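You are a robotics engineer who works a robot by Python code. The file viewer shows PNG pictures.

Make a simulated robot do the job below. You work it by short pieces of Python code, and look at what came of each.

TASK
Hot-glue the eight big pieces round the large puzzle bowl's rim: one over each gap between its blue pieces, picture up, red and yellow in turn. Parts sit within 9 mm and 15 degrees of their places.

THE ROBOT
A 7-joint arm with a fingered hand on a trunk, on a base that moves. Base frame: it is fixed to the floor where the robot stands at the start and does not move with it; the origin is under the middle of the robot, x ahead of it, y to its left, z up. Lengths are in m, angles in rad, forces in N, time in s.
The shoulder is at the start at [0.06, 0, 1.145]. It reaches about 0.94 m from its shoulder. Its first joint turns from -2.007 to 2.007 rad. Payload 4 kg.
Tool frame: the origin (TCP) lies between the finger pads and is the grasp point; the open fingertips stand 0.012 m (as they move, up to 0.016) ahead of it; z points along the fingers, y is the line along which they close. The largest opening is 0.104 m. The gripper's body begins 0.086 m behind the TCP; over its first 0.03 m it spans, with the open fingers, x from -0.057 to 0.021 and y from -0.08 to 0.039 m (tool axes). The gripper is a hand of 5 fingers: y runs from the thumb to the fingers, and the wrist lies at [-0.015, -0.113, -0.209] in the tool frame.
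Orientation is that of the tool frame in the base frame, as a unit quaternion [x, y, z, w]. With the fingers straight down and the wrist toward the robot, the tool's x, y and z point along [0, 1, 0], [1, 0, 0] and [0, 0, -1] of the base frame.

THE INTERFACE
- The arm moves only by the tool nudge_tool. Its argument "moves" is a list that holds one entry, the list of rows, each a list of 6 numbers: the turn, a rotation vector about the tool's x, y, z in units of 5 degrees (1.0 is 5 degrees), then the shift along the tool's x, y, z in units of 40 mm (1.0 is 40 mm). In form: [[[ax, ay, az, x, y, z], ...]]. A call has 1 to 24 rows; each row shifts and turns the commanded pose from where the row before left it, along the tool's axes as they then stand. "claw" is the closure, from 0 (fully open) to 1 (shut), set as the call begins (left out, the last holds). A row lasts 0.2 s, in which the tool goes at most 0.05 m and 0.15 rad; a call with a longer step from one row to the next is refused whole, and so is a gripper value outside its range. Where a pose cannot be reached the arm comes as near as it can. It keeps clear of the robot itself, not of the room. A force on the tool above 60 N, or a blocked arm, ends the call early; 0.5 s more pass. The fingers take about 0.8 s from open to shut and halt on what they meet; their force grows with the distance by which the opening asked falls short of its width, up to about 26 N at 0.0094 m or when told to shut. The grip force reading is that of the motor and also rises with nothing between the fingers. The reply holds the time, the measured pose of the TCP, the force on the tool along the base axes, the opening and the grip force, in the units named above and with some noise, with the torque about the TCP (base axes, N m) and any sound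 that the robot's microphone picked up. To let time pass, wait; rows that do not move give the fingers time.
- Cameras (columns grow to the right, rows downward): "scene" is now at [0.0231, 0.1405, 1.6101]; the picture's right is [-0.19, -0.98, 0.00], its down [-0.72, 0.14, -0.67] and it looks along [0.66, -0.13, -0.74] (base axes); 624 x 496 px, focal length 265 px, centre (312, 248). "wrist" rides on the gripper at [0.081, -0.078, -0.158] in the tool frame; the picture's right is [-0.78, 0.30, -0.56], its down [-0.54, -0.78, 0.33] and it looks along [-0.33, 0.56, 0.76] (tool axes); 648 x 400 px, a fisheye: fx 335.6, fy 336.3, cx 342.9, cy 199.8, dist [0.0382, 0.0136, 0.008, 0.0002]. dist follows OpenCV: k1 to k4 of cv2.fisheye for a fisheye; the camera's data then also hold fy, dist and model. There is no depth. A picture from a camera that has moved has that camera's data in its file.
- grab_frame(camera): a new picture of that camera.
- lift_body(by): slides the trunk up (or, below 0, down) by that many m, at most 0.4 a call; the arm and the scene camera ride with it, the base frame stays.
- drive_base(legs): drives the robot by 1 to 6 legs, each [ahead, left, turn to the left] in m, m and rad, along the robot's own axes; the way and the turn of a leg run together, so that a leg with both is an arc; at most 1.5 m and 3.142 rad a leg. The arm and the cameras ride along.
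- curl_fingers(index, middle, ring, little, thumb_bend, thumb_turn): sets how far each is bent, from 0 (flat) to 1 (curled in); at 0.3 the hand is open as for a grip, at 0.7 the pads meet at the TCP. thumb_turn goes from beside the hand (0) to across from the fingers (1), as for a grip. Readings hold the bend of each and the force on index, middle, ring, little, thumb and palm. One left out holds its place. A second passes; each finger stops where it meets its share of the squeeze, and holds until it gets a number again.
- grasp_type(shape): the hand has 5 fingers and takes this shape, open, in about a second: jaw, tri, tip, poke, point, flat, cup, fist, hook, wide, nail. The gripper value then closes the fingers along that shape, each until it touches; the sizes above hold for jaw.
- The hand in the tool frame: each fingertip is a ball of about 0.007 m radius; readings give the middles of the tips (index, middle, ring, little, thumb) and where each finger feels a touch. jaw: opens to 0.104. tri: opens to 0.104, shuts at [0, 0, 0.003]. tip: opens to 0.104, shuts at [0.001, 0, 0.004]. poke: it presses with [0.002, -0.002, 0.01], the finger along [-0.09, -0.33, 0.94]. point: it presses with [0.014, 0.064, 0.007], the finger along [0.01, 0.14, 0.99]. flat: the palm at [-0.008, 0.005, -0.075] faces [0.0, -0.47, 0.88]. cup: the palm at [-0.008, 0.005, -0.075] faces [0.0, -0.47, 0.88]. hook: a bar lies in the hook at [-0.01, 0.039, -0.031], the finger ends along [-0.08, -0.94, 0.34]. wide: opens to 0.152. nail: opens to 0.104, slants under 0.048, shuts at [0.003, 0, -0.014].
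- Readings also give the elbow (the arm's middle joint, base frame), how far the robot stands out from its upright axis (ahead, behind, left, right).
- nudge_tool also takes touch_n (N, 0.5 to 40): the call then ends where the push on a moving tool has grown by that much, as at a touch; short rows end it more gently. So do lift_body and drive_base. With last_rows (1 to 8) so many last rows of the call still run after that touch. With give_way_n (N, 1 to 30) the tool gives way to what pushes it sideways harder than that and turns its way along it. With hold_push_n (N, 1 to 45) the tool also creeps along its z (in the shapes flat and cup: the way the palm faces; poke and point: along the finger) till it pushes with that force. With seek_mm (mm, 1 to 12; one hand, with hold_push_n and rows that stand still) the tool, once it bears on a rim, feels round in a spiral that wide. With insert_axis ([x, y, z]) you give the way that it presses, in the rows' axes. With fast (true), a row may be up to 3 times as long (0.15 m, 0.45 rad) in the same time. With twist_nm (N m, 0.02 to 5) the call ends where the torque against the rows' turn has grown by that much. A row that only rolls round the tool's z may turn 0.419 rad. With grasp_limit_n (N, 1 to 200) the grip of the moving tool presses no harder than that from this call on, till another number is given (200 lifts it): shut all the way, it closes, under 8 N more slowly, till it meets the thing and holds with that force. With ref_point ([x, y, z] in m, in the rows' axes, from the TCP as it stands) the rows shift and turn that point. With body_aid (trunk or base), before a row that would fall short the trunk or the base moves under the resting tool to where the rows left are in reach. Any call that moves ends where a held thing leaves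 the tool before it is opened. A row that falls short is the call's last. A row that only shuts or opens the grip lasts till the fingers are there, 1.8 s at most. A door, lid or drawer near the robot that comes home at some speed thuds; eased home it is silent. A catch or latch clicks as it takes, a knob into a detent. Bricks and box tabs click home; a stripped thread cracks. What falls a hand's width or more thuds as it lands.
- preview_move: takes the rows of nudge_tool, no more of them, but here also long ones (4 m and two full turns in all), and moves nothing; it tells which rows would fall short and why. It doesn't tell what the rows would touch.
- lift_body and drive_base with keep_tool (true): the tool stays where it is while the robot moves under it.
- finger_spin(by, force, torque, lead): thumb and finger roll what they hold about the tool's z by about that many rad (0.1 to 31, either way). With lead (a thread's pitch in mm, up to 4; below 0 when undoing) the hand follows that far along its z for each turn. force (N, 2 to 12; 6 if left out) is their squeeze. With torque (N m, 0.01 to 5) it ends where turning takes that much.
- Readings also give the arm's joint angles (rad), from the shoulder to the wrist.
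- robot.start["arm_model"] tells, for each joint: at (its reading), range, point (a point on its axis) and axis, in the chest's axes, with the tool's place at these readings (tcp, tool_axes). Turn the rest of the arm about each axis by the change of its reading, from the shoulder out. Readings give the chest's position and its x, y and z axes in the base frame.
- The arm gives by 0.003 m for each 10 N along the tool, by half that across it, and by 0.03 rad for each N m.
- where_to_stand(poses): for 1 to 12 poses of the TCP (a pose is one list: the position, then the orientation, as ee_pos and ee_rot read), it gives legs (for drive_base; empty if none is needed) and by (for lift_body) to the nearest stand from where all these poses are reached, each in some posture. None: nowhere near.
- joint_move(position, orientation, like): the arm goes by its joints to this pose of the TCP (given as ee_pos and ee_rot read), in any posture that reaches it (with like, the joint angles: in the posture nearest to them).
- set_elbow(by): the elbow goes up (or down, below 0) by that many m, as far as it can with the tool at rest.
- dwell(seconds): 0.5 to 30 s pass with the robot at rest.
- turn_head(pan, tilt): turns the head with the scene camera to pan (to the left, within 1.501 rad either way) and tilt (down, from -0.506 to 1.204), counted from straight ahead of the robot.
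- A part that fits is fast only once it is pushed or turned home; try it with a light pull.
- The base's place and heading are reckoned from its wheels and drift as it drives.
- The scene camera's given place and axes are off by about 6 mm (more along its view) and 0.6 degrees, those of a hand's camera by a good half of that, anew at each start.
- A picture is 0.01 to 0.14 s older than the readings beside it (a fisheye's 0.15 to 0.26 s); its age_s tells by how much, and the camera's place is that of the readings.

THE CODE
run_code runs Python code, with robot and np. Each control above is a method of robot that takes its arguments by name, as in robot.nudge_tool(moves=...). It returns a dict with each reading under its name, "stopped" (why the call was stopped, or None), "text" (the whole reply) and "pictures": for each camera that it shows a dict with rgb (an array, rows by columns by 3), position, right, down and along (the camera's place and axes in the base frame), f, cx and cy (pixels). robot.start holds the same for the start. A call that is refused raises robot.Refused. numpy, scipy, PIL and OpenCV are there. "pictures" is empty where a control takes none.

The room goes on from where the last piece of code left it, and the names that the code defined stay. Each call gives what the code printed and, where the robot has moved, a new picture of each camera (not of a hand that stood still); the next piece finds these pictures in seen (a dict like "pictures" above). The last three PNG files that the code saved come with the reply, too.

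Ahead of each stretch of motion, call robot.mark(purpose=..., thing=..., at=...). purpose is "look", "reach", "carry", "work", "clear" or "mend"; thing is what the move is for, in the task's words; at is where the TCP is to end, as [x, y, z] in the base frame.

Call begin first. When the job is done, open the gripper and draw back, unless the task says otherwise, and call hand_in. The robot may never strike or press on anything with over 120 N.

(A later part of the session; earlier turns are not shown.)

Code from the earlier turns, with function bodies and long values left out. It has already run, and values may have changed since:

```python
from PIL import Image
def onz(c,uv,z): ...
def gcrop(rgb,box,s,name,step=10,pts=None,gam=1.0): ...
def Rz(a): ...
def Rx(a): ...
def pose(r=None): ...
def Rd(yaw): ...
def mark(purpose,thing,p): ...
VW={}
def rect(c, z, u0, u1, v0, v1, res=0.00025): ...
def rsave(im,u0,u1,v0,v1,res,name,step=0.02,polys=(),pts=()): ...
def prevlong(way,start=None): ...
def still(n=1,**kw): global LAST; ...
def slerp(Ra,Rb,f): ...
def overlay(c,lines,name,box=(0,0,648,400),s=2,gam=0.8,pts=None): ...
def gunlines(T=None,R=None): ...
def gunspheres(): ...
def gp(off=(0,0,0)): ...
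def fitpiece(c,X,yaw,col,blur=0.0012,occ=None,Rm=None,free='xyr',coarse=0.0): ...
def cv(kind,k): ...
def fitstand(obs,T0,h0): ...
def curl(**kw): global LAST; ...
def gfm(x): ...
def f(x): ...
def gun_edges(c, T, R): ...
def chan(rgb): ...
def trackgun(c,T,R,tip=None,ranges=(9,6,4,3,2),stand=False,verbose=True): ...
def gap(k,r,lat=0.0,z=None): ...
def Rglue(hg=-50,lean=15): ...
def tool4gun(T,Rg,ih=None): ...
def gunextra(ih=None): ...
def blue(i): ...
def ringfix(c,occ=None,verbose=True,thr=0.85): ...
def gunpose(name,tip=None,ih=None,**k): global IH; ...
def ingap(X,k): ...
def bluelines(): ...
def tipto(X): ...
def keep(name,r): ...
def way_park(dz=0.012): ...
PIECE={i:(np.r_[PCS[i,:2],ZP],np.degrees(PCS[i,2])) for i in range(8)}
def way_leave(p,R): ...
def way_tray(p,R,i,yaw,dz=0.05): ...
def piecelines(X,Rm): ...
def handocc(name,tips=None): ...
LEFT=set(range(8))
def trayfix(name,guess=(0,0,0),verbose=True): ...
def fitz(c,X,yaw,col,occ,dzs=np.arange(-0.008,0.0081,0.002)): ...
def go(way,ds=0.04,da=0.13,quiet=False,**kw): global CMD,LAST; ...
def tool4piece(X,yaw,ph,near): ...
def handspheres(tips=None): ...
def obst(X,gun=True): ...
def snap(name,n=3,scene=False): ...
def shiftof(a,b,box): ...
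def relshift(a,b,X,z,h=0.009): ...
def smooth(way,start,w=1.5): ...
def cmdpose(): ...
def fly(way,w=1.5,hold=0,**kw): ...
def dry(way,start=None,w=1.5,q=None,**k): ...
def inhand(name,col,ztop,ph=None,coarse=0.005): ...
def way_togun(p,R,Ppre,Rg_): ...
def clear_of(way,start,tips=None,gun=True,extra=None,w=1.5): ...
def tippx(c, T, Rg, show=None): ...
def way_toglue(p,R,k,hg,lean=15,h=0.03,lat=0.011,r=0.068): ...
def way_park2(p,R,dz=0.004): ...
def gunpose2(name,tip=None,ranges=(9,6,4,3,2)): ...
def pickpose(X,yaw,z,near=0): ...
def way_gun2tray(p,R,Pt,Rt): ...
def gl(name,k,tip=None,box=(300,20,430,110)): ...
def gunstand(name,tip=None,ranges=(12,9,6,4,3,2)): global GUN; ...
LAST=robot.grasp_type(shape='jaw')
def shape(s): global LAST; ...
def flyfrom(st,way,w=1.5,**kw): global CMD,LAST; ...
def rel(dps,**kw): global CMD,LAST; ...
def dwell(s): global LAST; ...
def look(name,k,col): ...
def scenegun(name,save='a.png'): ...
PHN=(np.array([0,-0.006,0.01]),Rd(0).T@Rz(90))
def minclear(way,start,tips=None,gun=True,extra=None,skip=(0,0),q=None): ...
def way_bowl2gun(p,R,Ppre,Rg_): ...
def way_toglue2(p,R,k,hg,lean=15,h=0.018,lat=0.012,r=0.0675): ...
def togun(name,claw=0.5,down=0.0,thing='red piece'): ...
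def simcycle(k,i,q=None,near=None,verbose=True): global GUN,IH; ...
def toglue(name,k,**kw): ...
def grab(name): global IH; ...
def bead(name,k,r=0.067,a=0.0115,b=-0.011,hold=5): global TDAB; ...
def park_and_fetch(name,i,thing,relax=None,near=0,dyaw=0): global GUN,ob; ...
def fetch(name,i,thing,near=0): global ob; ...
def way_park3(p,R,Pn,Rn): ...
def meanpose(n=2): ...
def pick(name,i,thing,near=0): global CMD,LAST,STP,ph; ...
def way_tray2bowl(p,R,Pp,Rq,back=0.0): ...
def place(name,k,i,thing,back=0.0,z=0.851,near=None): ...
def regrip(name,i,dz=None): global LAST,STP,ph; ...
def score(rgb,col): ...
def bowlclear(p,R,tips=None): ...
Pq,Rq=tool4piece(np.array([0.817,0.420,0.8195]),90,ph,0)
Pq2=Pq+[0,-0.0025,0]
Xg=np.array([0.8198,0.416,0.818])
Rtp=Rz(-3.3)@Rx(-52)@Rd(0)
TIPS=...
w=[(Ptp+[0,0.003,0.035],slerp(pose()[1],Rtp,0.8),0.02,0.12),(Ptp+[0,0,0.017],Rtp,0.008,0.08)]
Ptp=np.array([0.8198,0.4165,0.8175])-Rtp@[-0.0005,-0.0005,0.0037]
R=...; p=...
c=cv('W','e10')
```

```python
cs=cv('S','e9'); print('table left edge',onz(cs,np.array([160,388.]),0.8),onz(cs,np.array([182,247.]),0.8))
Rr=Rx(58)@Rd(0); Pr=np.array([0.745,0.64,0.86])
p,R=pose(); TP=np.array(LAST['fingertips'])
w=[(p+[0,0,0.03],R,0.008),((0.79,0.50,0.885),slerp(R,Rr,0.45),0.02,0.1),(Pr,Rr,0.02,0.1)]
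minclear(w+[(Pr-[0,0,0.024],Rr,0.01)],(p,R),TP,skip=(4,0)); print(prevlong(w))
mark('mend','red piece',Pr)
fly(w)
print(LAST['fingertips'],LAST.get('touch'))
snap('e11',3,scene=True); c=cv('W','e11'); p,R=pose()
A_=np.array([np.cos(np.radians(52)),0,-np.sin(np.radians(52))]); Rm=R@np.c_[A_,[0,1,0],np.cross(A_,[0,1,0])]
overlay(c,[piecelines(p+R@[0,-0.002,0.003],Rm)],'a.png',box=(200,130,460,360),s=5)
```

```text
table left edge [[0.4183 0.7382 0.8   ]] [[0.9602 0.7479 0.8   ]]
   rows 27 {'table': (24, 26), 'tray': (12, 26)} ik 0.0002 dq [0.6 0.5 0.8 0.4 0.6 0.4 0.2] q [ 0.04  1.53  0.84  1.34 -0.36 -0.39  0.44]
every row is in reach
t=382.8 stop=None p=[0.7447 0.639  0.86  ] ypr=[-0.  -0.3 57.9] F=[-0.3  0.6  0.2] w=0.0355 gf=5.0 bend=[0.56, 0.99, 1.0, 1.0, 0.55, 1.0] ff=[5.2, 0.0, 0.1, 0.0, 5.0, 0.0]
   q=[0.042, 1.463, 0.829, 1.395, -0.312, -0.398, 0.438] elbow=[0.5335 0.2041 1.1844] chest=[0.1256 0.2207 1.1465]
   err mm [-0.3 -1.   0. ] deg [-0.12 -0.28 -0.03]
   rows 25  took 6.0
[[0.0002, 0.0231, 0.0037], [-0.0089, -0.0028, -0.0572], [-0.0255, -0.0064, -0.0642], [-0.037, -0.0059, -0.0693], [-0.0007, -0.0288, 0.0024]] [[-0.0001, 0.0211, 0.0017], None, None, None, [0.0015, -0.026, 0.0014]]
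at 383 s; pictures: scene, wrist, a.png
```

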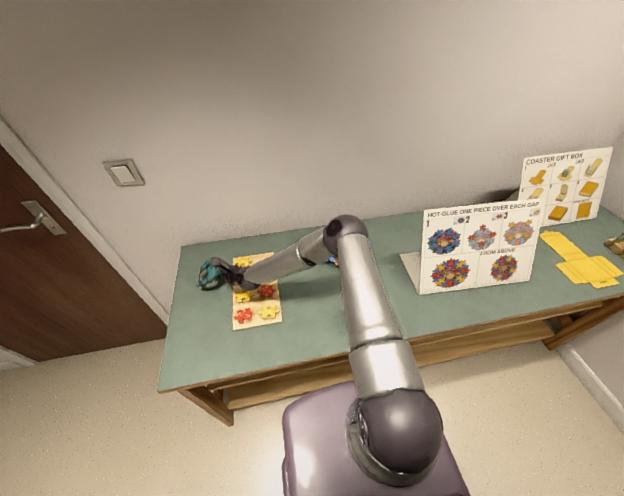

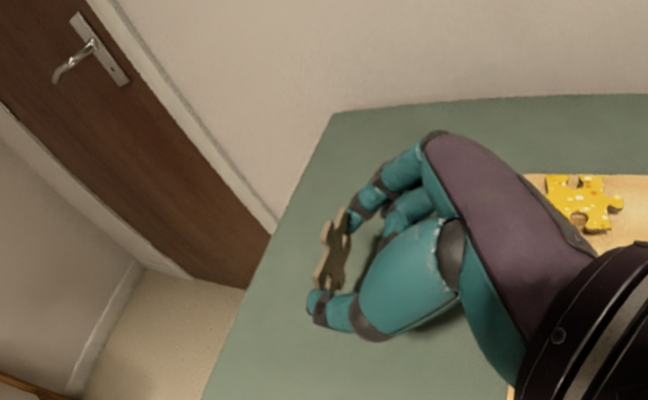

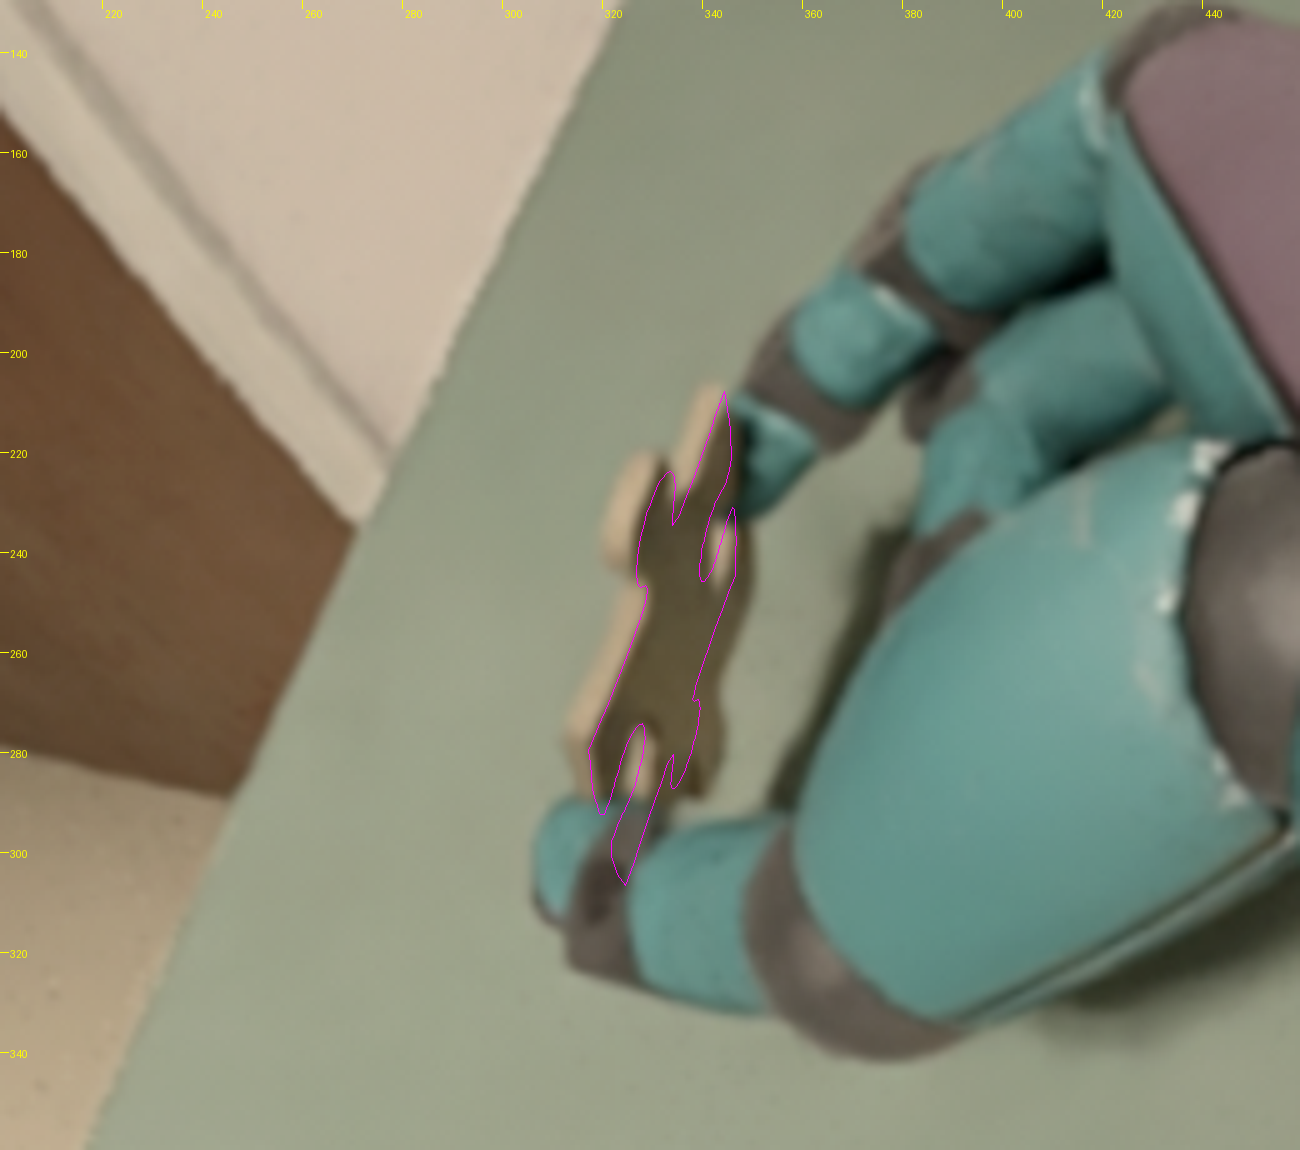

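```python
go([(Pr+[0,0,-0.018],Rr,0.006),(Pr+[0,0,-0.030],Rr,0.002)],touch_n=1.5,claw=1,grasp_limit_n=3.5)
print(LAST['fingertips'],LAST.get('touch'))
if LAST['stopped']:
    rel([[0,-0.001,-0.001],[0,-0.0025,-0.0008],[0,-0.0025,-0.0009],[0,-0.0025,-0.0011]])
    print(LAST['fingertips'],LAST.get('touch'))
snap('e12',3); c=cv('W','e12'); p,R=pose()
Rm=R@np.c_[A_,[0,1,0],np.cross(A_,[0,1,0])]
overlay(c,[piecelines(p+R@[0,-0.002,0.003],Rm)],'a.png',box=(200,130,460,360),s=5)
```

```text
t=385.3 stop=stopped in row 10: the force on the tool changed by as much as was asked; the commanded pose now lies on the row's line, as far along as the tool got p=[0.7445 0.6401 0.8352] ypr=[ 0.  -0.1 57.9] F=[-0.4 -0.4  0.9] w=0.0386 gf=3.2 bend=[0.57, 0.98, 0.99, 1.0, 0.54, 1.0] ff=[4.9, 0.0, 0.0, 0.1, 4.5, 0.0]
   q=[0.038, 1.534, 0.838, 1.349, -0.365, -0.401, 0.44] elbow=[0.5343 0.2038 1.1592] chest=[0.1256 0.2207 1.1465]
   err mm [-0.5  0.1  5.2] deg [-0.13 -0.14  0.05]
[[0.0002, 0.0231, 0.0037], [-0.009, -0.0041, -0.0536], [-0.0245, -0.006, -0.0621], [-0.0364, -0.0063, -0.0671], [-0.0007, -0.0288, 0.0024]] [[-0.0003, 0.0219, 0.0027], None, None, None, [0.0011, -0.0251, 0.0012]]
t=386.5 stop=None p=[0.7454 0.6313 0.8321] ypr=[-0.  -0.1 57.9] F=[0.5 0.2 1.8] w=0.0377 gf=3.5 bend=[0.57, 0.98, 0.99, 1.0, 0.54, 1.0] ff=[5.0, 0.1, 0.0, 0.0, 4.0, 0.1]
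   q=[0.065, 1.543, 0.843, 1.363, -0.389, -0.405, 0.442] elbow=[0.5338 0.1944 1.1562] chest=[0.1256 0.2206 1.1465]
[[0.0002, 0.0231, 0.0037], [-0.009, -0.0041, -0.0536], [-0.0245, -0.006, -0.0621], [-0.0364, -0.0063, -0.0671], [-0.0007, -0.0288, 0.0024]] [[0.0003, 0.0208, 0.0035], None, None, None, [0.0007, -0.0253, 0.0019]]
at 386 s; pictures: scene, wrist, a.png
```

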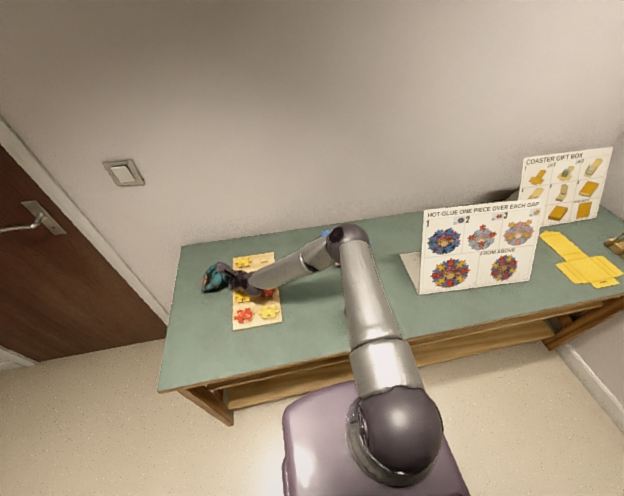

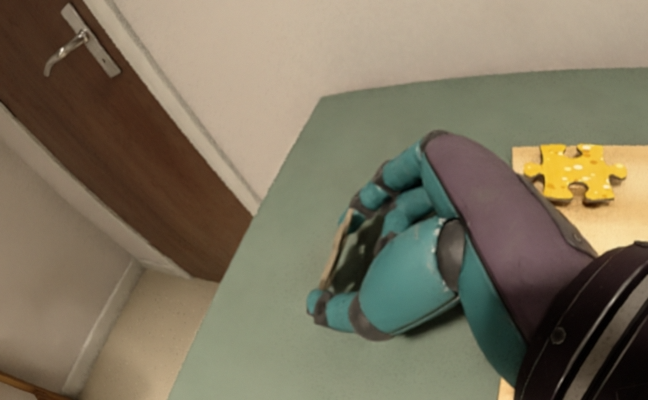

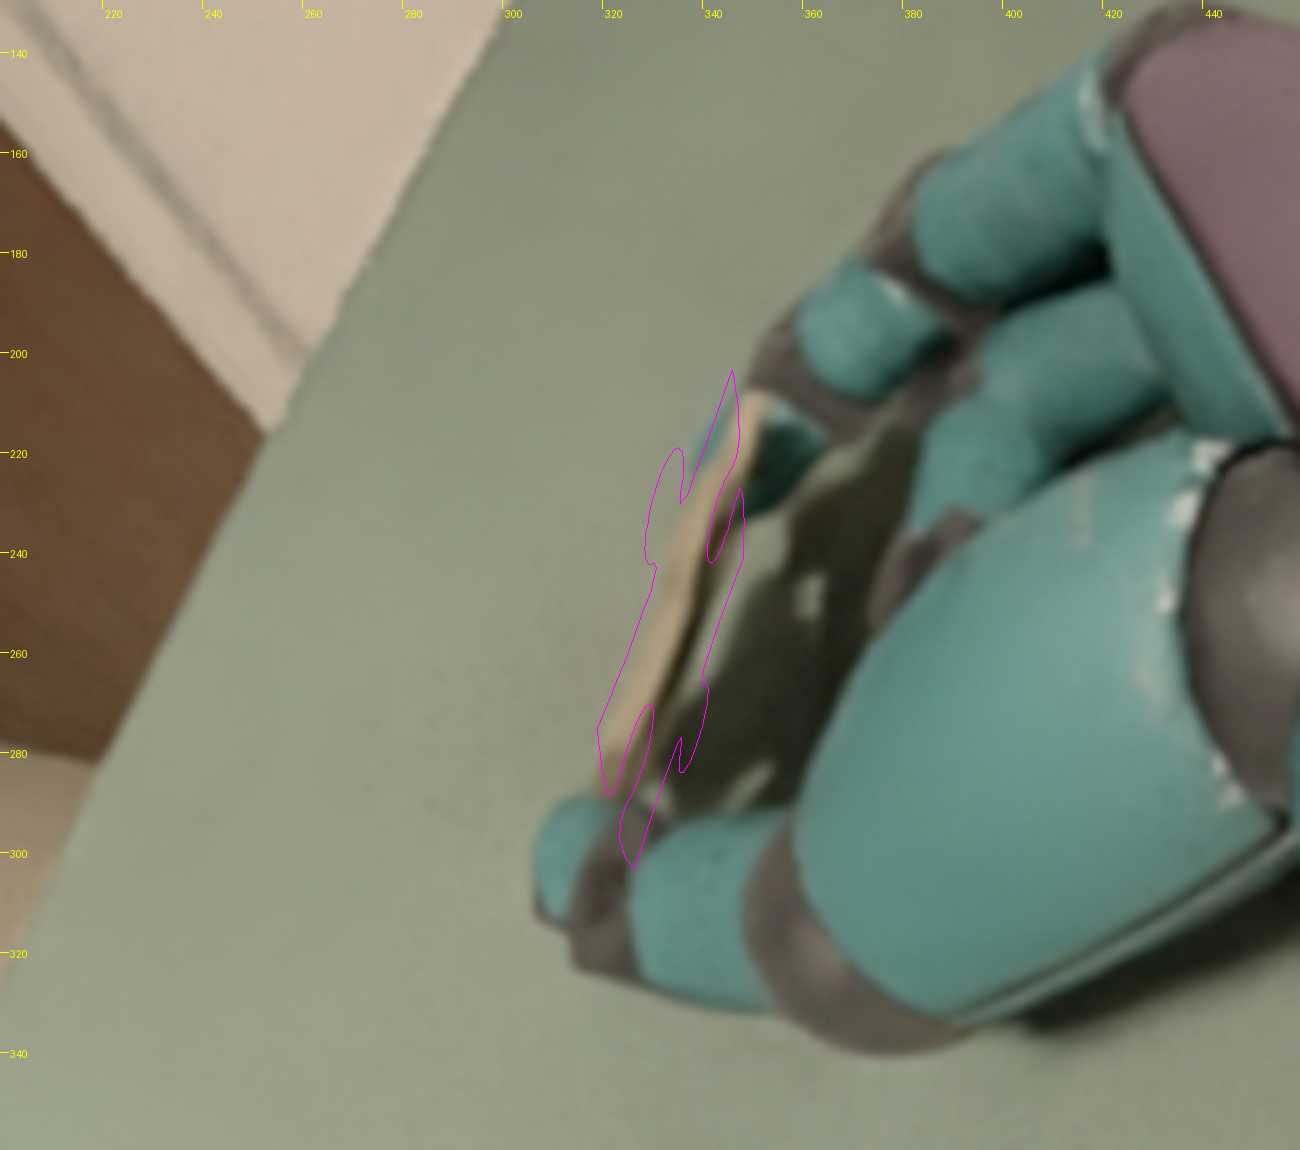

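```python
p,R=pose(); CMD=None
w=[(p+[0,0,0.0005],R,1,1,3),(p+[0,-0.012,0.022],R,0.012),(np.array([0.748,0.615,0.855]),Rd(0),0.02,0.14)]
minclear(w,(p,R),TP,skip=(3,0))
fly(w,claw=0.15,grasp_limit_n=200)
shape('tri')
snap('e13',3,scene=True); c=cv('W','e13')
im=rect(c,0.803,0.68,0.82,0.54,0.70,0.0002); rsave(im,0.68,0.82,0.54,0.70,0.0002,'a.png',step=0.01)
```

```text
rows 14 {'table': (21, 3), 'tray': (6, 3)} ik 0.0002 dq [1.1 0.6 1.5 0.4 1.  0.8 0.5] q [-1.07  1.3  -0.75  1.1   0.45  0.45  0.61]
t=390.7 stop=None p=[0.7471 0.6164 0.8538] ypr=[0.1 0.4 0. ] F=[ 0.3  0.5 -0.1] w=0.0878 gf=0.1 bend=[0.35, 0.93, 0.95, 0.96, 0.37, 0.98] ff=[0.1, 0.1, 0.1, 0.0, 0.1, 0.1]
   q=[-1.073, 1.286, -0.742, 1.121, 0.468, 0.436, 0.583] elbow=[0.3448 0.515  1.2441] chest=[0.1263 0.2222 1.147 ]
   err mm [-0.9  1.4 -1.2] deg [0.03 0.41 0.14]
   rows 14  took 4.2
t=391.6 stop=None p=[0.7471 0.6166 0.8536] ypr=[0.1 0.4 0. ] F=[ 0.5  0.2 -0.1] w=0.1015 gf=0.1 bend=[0.3, 0.33, 0.95, 0.96, 0.33, 0.98] ff=[0.0, 0.0, 0.0, 0.0, 0.0, 0.1]
   q=[-1.073, 1.286, -0.742, 1.121, 0.468, 0.436, 0.583] elbow=[0.3448 0.515  1.2441] chest=[0.1263 0.2223 1.147 ]
at 392 s; pictures: scene, wrist, a.png
```

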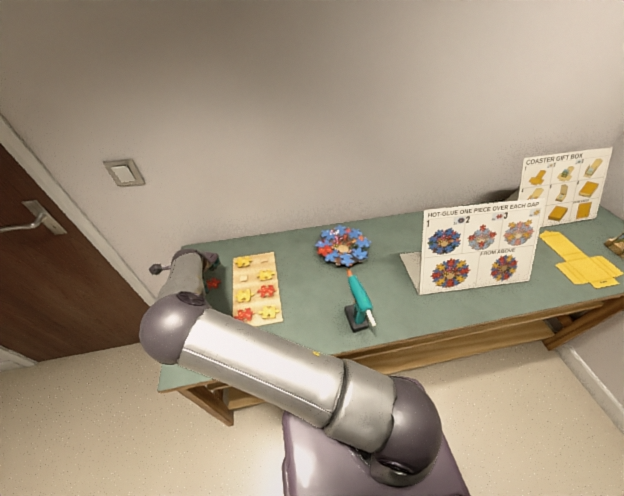

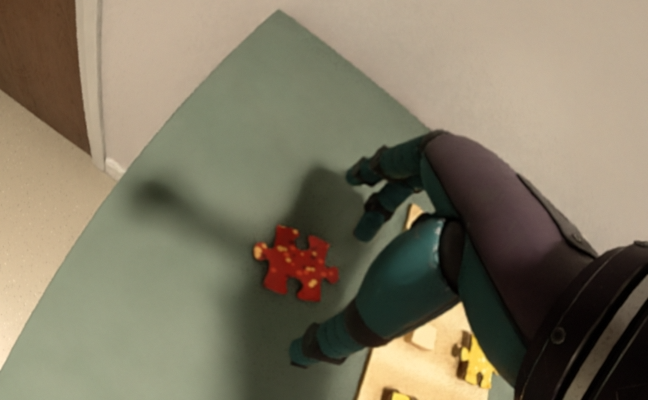

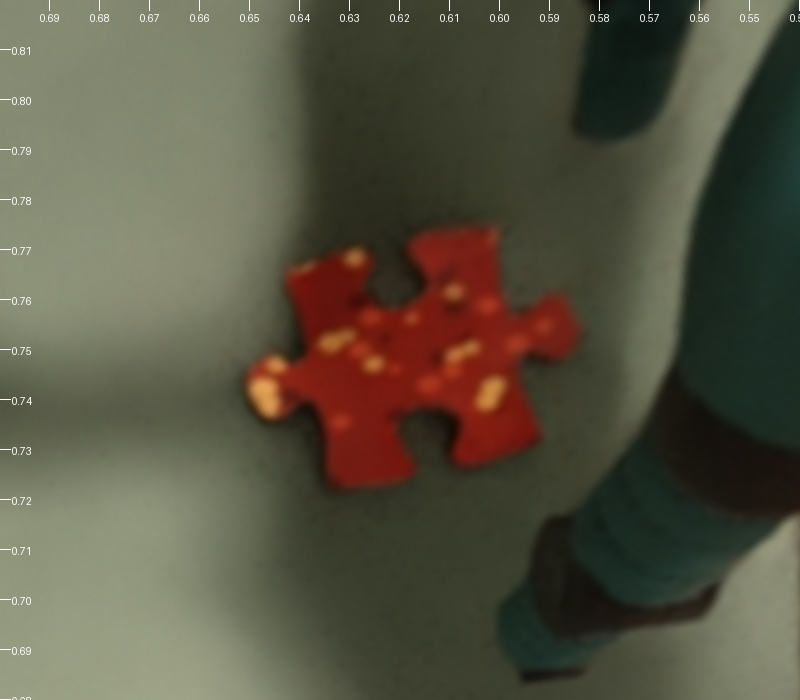

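```python
r=fitpiece(c,np.array([0.7485,0.617,0.803]),102.5,'r',occ=handocc('e13'),blur=0.0007); print(r)
c2=cv('W','e8'); im=rect(c2,0.8165,0.71,0.79,0.46,0.54,0.000125); rsave(im,0.71,0.79,0.46,0.54,0.000125,'a.png',step=0.01)
Pt,Rt=pickpose(r[0],r[1],0.81,0)
mark('mend','red piece',Pt)
go([(Pt+[0,0,0.012],Rt,0.01),(Pt,Rt,0.003)],da=0.07,claw=0.47,grasp_limit_n=200,touch_n=2.0)
print(LAST['fingertips'],LAST.get('touch'))
if LAST['stopped'] and pose()[0][2]<0.8165:
    rel([[0,0,0.0006]])
    still(1,claw=1,grasp_limit_n=7); print(LAST['fingertips'],LAST.get('touch'))
snap('e14',2); ph=inhand('e14','r',0.010,PHN)
```

```text
(array([0.7485, 0.6177, 0.803 ]), np.float64(102.17470069389367), np.float64(0.9451323147932161), np.float64(1.0))
t=394.5 stop=stopped in row 8: the force on the tool changed by as much as was asked; the commanded pose now lies on the row's line, as far along as the tool got p=[0.7515 0.6179 0.8125] ypr=[12.3  0.1 -0.1] F=[-1.3  0.5  0.8] w=0.0556 gf=0.0 bend=[0.49, 0.49, 0.95, 0.96, 0.48, 1.0] ff=[0.4, 0.4, 0.0, 0.0, 0.1, 0.0]
   q=[-0.944, 1.297, -0.531, 1.114, 0.428, 0.26, 0.325] elbow=[0.3814 0.4931 1.2433] chest=[0.1263 0.2221 1.147 ]
   err mm [ 0.  -0.4  2.5] deg [-0.1   0.06  0.17]
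[[0.0094, 0.0333, 0.0043], [-0.0089, 0.0348, 0.0042], [-0.0253, -0.0071, -0.0554], [-0.0364, -0.0085, -0.0612], [0.0007, -0.0356, 0.0027]] [[0.0129, 0.0364, 0.0115], [-0.0132, 0.034, 0.0118], None, None, None]
t=395.1 stop=None p=[0.7515 0.6179 0.8127] ypr=[12.3  0.1 -0.1] F=[ 0.5 -0.1  1.2] w=0.0561 gf=0.1 bend=[0.48, 0.49, 0.95, 0.96, 0.48, 1.0] ff=[0.0, 1.8, 0.1, 0.0, 0.0, 0.1]
   q=[-0.944, 1.297, -0.531, 1.114, 0.428, 0.26, 0.325] elbow=[0.3814 0.4931 1.2433] chest=[0.1263 0.2221 1.147 ]
t=396.6 stop=None p=[0.7525 0.6181 0.8135] ypr=[12.2  0.1 -0.1] F=[ 0.4 -0.3  3.4] w=0.0273 gf=3.2 bend=[0.61, 0.58, 0.95, 0.96, 0.58, 1.0] ff=[4.1, 0.0, 0.0, 0.1, 1.0, 0.0]
   q=[-0.944, 1.293, -0.532, 1.114, 0.428, 0.262, 0.325] elbow=[0.3829 0.4914 1.2434] chest=[0.1262 0.2219 1.147 ]
[[0.0092, 0.0175, 0.0049], [-0.009, 0.023, 0.0036], [-0.0253, -0.0071, -0.0554], [-0.0364, -0.0085, -0.0612], [-0.0002, -0.0266, 0.0036]] [[0.0103, 0.0166, 0.0109], None, None, None, [-0.0047, -0.0286, 0.0115]]
in hand [ 0.0009 -0.0049  0.01  ] -0.7 0.91 0.57
at 397 s; pictures: scene, wrist, a.png
```

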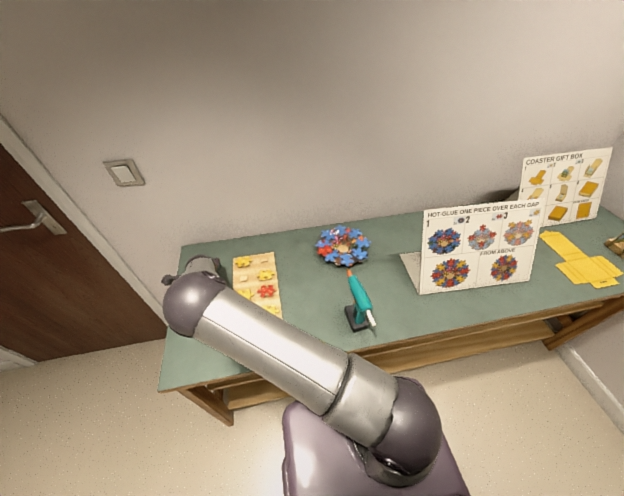

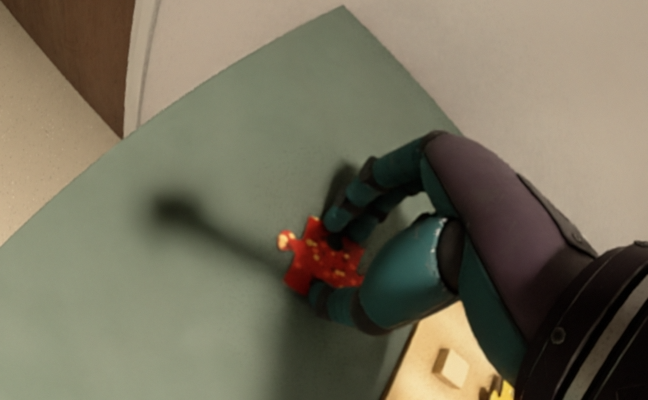

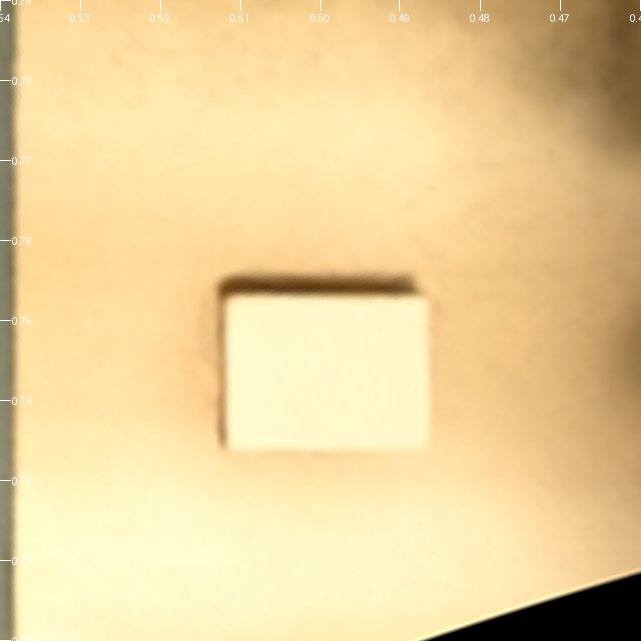

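```python
p,R=pose(); CMD=None
go([(p+[0,0,0.0004],R,0.0002),(p+[0,0,0.008],R,0.003)],claw=1,grasp_limit_n=7)
print(LAST['fingertips'],LAST.get('touch'))
snap('e15',2); ph=inhand('e15','r',0.010,ph)
if min(LAST['finger forces'][0],LAST['finger forces'][4])>1.5 and not LAST['stopped']:
    p,R=pose()
    Pq,Rq=tool4piece(np.array([0.7438,0.499,0.8195]),90,ph,0); Pq[2]=0.838
    mark('mend','red piece',Pq-[0,0,0.008])
    fly([(np.r_[p[:2]+[0,-0.008],0.837],slerp(R,Rq,0.08),0.006),(Pq,Rq,0.009,0.085)])
    snap('e16',2); ph=inhand('e16','r',0.010,ph); d,ob=trayfix('e16')
    if not LAST['stopped']:
        go([(Pq-[0,0,0.004],Rq,0.004),(Pq-[0,0,0.012],Rq,0.002)],touch_n=1.8)
        print(LAST['fingertips'],LAST.get('touch'))
```

```text
t=398.1 stop=None p=[0.7506 0.6173 0.8193] ypr=[12.3  0.1  0.1] F=[-0.6  0.6  0.7] w=0.0277 gf=7.2 bend=[0.61, 0.59, 1.0, 1.0, 0.58, 1.0] ff=[4.7, 2.4, 0.1, 0.0, 8.3, 0.0]
   q=[-0.946, 1.278, -0.531, 1.126, 0.424, 0.267, 0.319] elbow=[0.3821 0.4884 1.2465] chest=[0.1264 0.2221 1.147 ]
   err mm [-1.9 -0.8 -2.2] deg [0.16 0.04 0.08]
[[0.0087, 0.0179, 0.0038], [-0.009, 0.0219, 0.0029], [-0.0247, -0.0058, -0.0645], [-0.0368, -0.0059, -0.07], [-0.0014, -0.0235, 0.0033]] [[0.0104, 0.0182, 0.0108], [-0.0084, 0.0197, 0.011], None, None, [-0.0012, -0.0263, 0.0122]]
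in hand [ 0.0004 -0.0054  0.01  ] -4.1 0.92 0.59
t=401.9 stop=None p=[0.7477 0.4988 0.8368] ypr=[-4.   0.2 -0. ] F=[-1.   0.1  0.2] w=0.0277 gf=7.1 bend=[0.61, 0.59, 1.0, 1.0, 0.58, 1.0] ff=[4.7, 2.4, 0.0, 0.1, 9.1, 0.0]
   q=[-0.939, 1.168, -0.621, 1.41, 0.471, 0.199, 0.426] elbow=[0.3776 0.4798 1.2845] chest=[0.1264 0.2217 1.147 ]
   err mm [-1.5  0.6 -1.2] deg [-0.04 -0.05  0.12]
   rows 17  took 3.8
in hand [ 0.0001 -0.0055  0.01  ] -3.9 0.89 0.59
Traceback (most recent call last):
  File "code168", line 11, in <module>
    snap('e16',2); ph=inhand('e16','r',0.010,ph); d,ob=trayfix('e16')
                                                       ~~~~~~~^^^^^^^
  File "code73", line 16, in trayfix
    s=least_squares(f,np.zeros(3),x_scale=0.001,loss='soft_l1')
  File "code73", line 15, in f
    def f(x): return np.concatenate([(proj(c,PIECE[i][0]+x+KN@Rz(PIECE[i][1]).T)-proj(c,r[0]+KN@Rz(r[1]).T)).ravel() for i,r in ob.items()])
                     ~~~~~~~~~~~~~~^^^^^^^^^^^^^^^^^^^^^^^^^^^^^^^^^^^^^^^^^^^^^^^^^^^^^^^^^^^^^^^^^^^^^^^^^^^^^^^^^^^^^^^^^^^^^^^^^^^^^^^^^
ValueError: need at least one array to concatenate
at 402 s; pictures: scene, wrist
```

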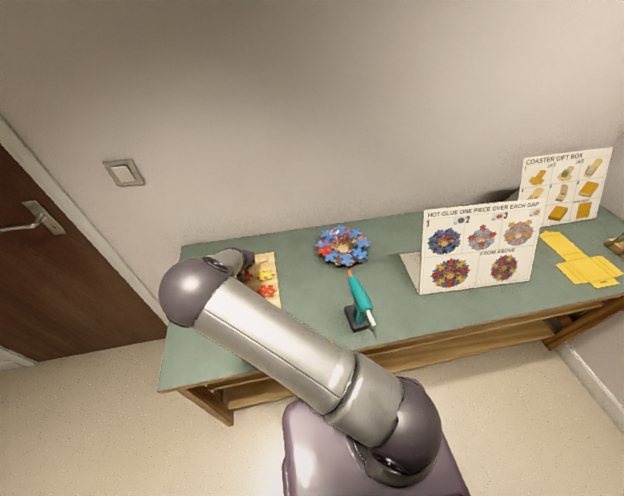

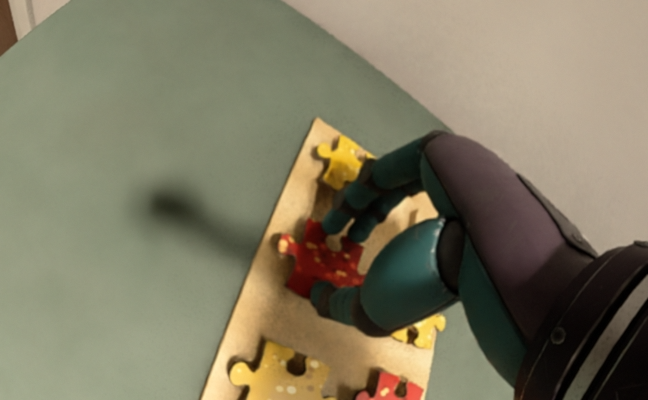

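```python
go([(Pq-[0,0,0.004],Rq,0.004),(Pq-[0,0,0.012],Rq,0.002)],touch_n=1.8)
print(LAST['fingertips'],LAST.get('touch'))
if LAST['stopped']:
    p,R=pose(); mark('clear','red piece',p+[0,0,0.025])
    fly([(p+[0,0,-0.0003],R,1,1,2),(p+[0,-0.002,0.025],R,0.012)],claw=0.5,grasp_limit_n=200)
    snap('e17',3,scene=True); LEFT.add(2); PIECE[2]=(np.array([0.7425,0.4995,0.8159]),90.)
    d,ob=trayfix('e17')
    scenegun('e17',None)
ims=[np.array(gcrop(VW[n]['rgb'],(310,10,400,100),6,'a.png',step=0)) for n in ('d5','d6')]
Image.fromarray(np.hstack(ims)).save('a.png')
im=rect(cv('W','e4'),0.8397,0.69,0.95,-0.03,0.23,0.00025); rsave(im,0.69,0.95,-0.03,0.23,0.00025,'b.png',polys=bluelines())
```

```text
t=403.5 stop=stopped in row 5: the force on the tool changed by as much as was asked; the commanded pose now lies on the row's line, as far along as the tool got p=[0.7484 0.4976 0.83  ] ypr=[-4.   0.1 -0.2] F=[-0.1 -0.1  0.2] w=0.0277 gf=7.1 bend=[0.61, 0.59, 1.0, 1.0, 0.58, 1.0] ff=[5.1, 2.4, 0.0, 0.1, 9.3, 0.0]
   q=[-0.935, 1.185, -0.618, 1.401, 0.473, 0.19, 0.431] elbow=[0.3778 0.4788 1.2782] chest=[0.1263 0.2218 1.147 ]
   err mm [-0.7 -0.6  4. ] deg [-0.2  -0.06  0.12]
[[0.0087, 0.0179, 0.0038], [-0.009, 0.0219, 0.0029], [-0.025, -0.0048, -0.0665], [-0.0374, -0.0054, -0.0711], [-0.0014, -0.0235, 0.0033]] [[0.0097, 0.0181, 0.0105], [-0.0076, 0.0199, 0.0112], None, None, [-0.002, -0.0272, 0.0116]]
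t=405.9 stop=None p=[0.7496 0.495  0.8545] ypr=[-4.   0.1 -0.2] F=[ 0.1 -1.  -0.7] w=0.0523 gf=0.0 bend=[0.5, 0.5, 0.95, 0.96, 0.5, 1.0] ff=[0.0, 0.1, 0.0, 0.0, 0.0, 0.0]
   q=[-0.942, 1.131, -0.632, 1.424, 0.459, 0.22, 0.421] elbow=[0.369  0.4754 1.2955] chest=[0.1264 0.2218 1.147 ]
   err mm [ 1.2 -0.6 -0.5] deg [0. 0. 0.]
   rows 6  took 2.4
{0: ([1.7, 0.0], np.float64(1.7), np.float64(0.79)), 2: ([2.5, -2.4], np.float64(-1.6), np.float64(0.89))} offset [ 2.9736 -1.9079 -1.0125] rms 1.37
scene gun tip [0.6238 0.1516 0.9395] h 5.1 handle [0.4997 0.1405] score 230.2
at 406 s; pictures: scene, wrist, a.png, b.png
```

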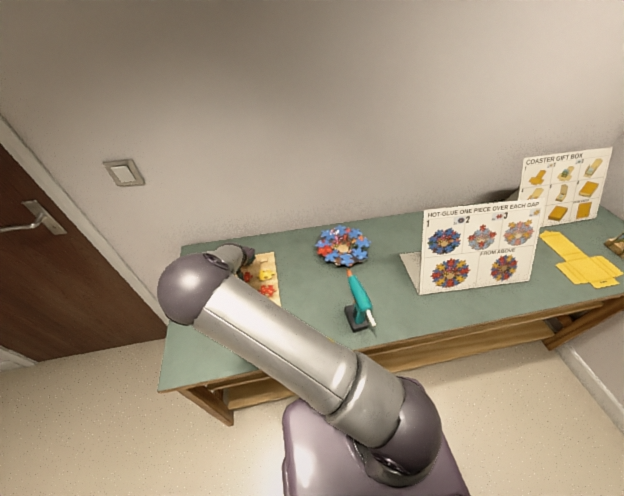

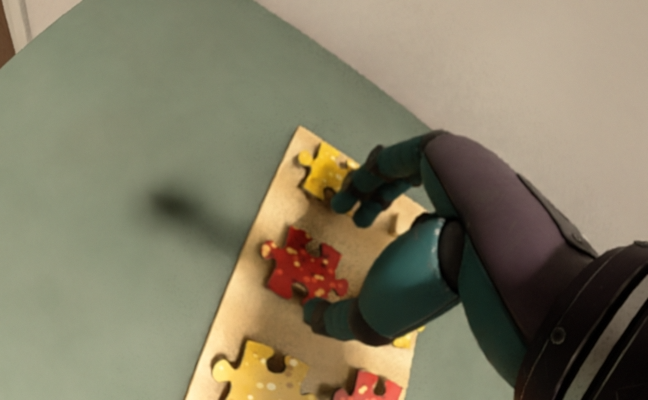

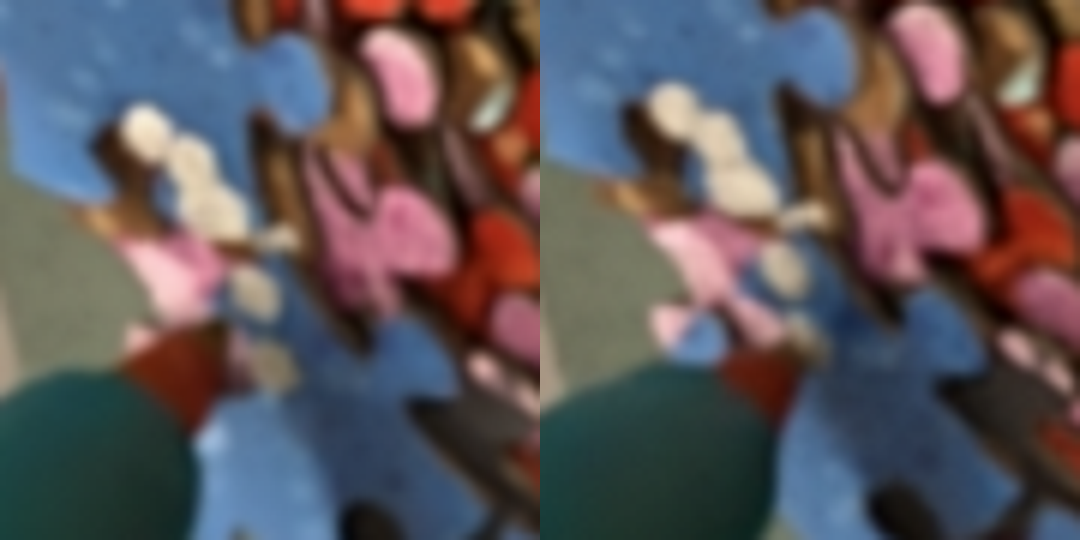

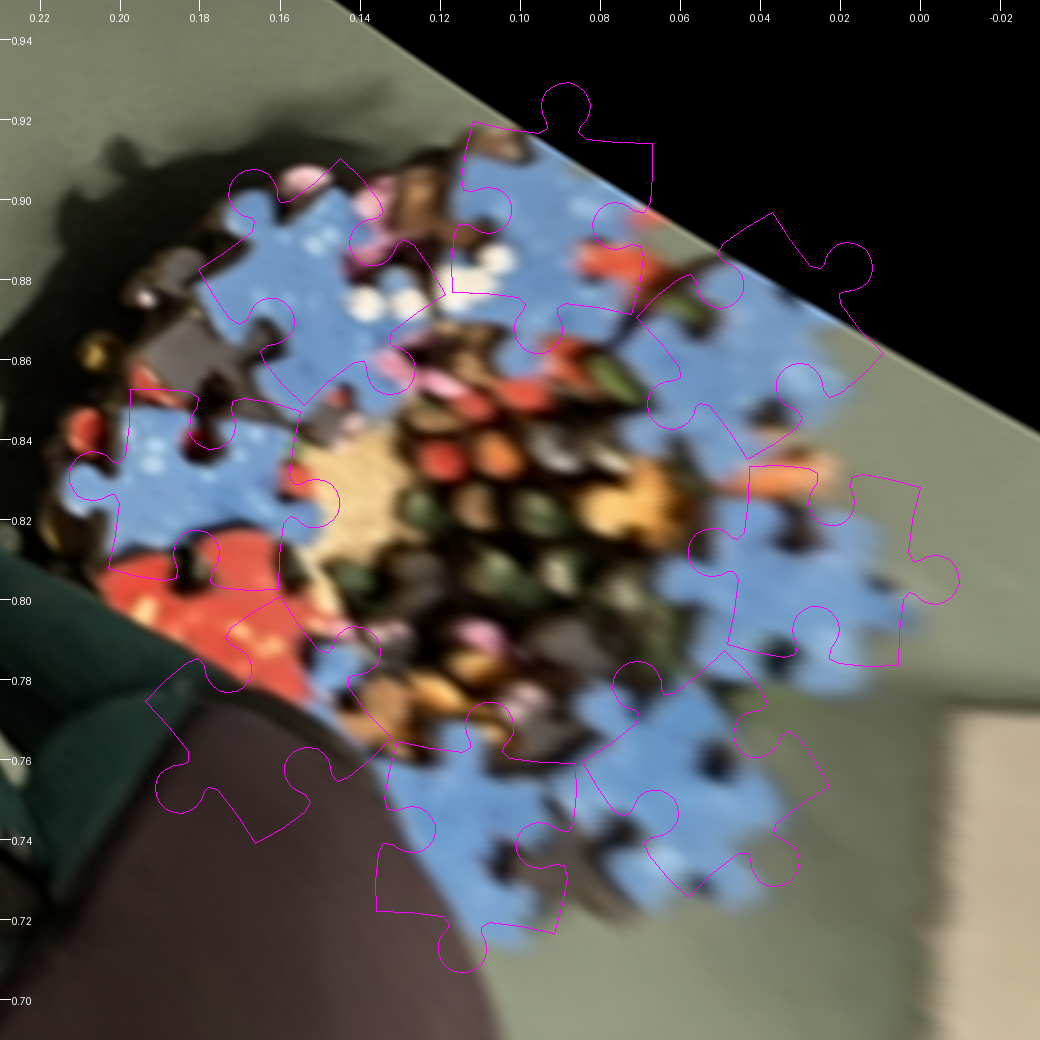

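```python
PIECE[2]=(np.array([0.7430,0.4982,0.8159]),88.4)
GUN={'tip':np.array([0.6259,0.1522,0.9395]),'R':Rz(4.3)}
def togun_from_tray(name):
    Ppre,Rg_=gp((0.006,-0.07,0.02)); p,R=st=cmdpose()
    w=[(p+[0,-0.04,0.045],R,0.035),((0.765,0.2,0.975),slerp(R,Rg_,0.15),0.046,0.14),((0.68,0.06,1.0),slerp(R,Rg_,0.45),0.046,0.14),((0.55,0.03,0.94),slerp(R,Rg_,0.9),0.044,0.14),(Ppre,Rg_,0.025)]
    minclear(w,st,skip=(2,0)); mark('reach','glue gun',Ppre)
    fly(w)
    if LAST['stopped']: return False
    shape('jaw'); snap(name,3,scene=True); gunstand(name)
    overlay(cv('W',name),gunlines()+bluelines(),'a.png'); return True
if togun_from_tray('f0'): q=simcycle(4,5)
```

```text
rows 20 {'table': (57, 19), 'tray': (66, 2), 'card': (52, 14), 'gun': (44, 19)} ik 0.0002 dq [1.5 0.5 1.2 0.4 0.2 0.7 0.8] q [ 1.63  1.56  0.82  1.58  0.29  1.14 -1.1 ]
t=411.3 stop=None p=[0.5112 0.0749 0.8855] ypr=[  6.9 -10.8  75.1] F=[-0.6 -0.3 -0.2] w=0.0523 gf=0.1 bend=[0.5, 0.5, 0.95, 0.96, 0.5, 1.0] ff=[0.1, 0.0, 0.1, 0.1, 0.1, 0.0]
   q=[1.62, 1.571, 0.803, 1.573, 0.307, 1.145, -1.124] elbow=[ 0.1683 -0.1326  1.1494] chest=[0.1249 0.2175 1.1472]
   err mm [-0.1  0.7 -4. ] deg [ 0.39 -0.12 -0.26]
   rows 20  took 5.4
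t=412.2 stop=None p=[0.5111 0.0745 0.8854] ypr=[  6.9 -10.8  75.1] F=[ 0.6 -0.  -0.5] w=0.0968 gf=0.2 bend=[0.3, 0.3, 0.36, 0.38, 0.35, 0.98] ff=[0.0, 0.0, 0.0, 0.0, 0.0, 0.0]
   q=[1.62, 1.571, 0.803, 1.571, 0.307, 1.145, -1.124] elbow=[ 0.1672 -0.1287  1.1461] chest=[0.125  0.2176 1.1472]
track [0.6256 0.1536 0.9397] [4.8 0.  0. ] n 104 / 104 med 0.25 inl 0.99
   rows 20 {'table': (26, 3), 'bowl': (36, 17)} ik 0.0002 dq [0.2 0.2 0.1 0.1 0.4 0.2 0.6] q [1.32 1.22 0.83 1.88 1.18 0.49 0.18]
   rows 10 {'table': (22, 7), 'bowl': (36, 2)} ik 0.0002 dq [0.4 0.3 0.2 0.3 0.8 0.5 1.1] q [ 1.65  1.6   0.78  1.77  0.33  0.93 -1.22]
   rows 14 {'tray': (66, 11), 'gun': (52, 4)} ik 0.0001 dq [2.5 1.  1.8 0.4 0.8 1.1 1.1] q [-0.87  0.94 -0.49  1.81  0.7  -0.06  0.06]
   rows 10 {'table': (41, 9), 'tray': (39, 2), 'bowl': (-4, 9), 'gun': (56, 4)} ik 0.0001 dq [0.6 0.7 1.  0.6 0.4 0.9 1. ] q [-0.6   1.43 -1.16  1.47  0.89  0.65  0.81]
   elbow [0.47 0.41 1.19]
   rows 21 {'table': (57, 20), 'card': (57, 13), 'bowl': (27, 4), 'gun': (41, 20)} ik 0.0002 dq [1.4 1.  1.3 0.5 1.1 1.  2.2] q [ 0.89  1.29 -0.13  1.58  1.21  1.69 -1.67]
   elbow [ 0.4  -0.04  1.24]
at 412 s; pictures: scene, wrist, a.png
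```

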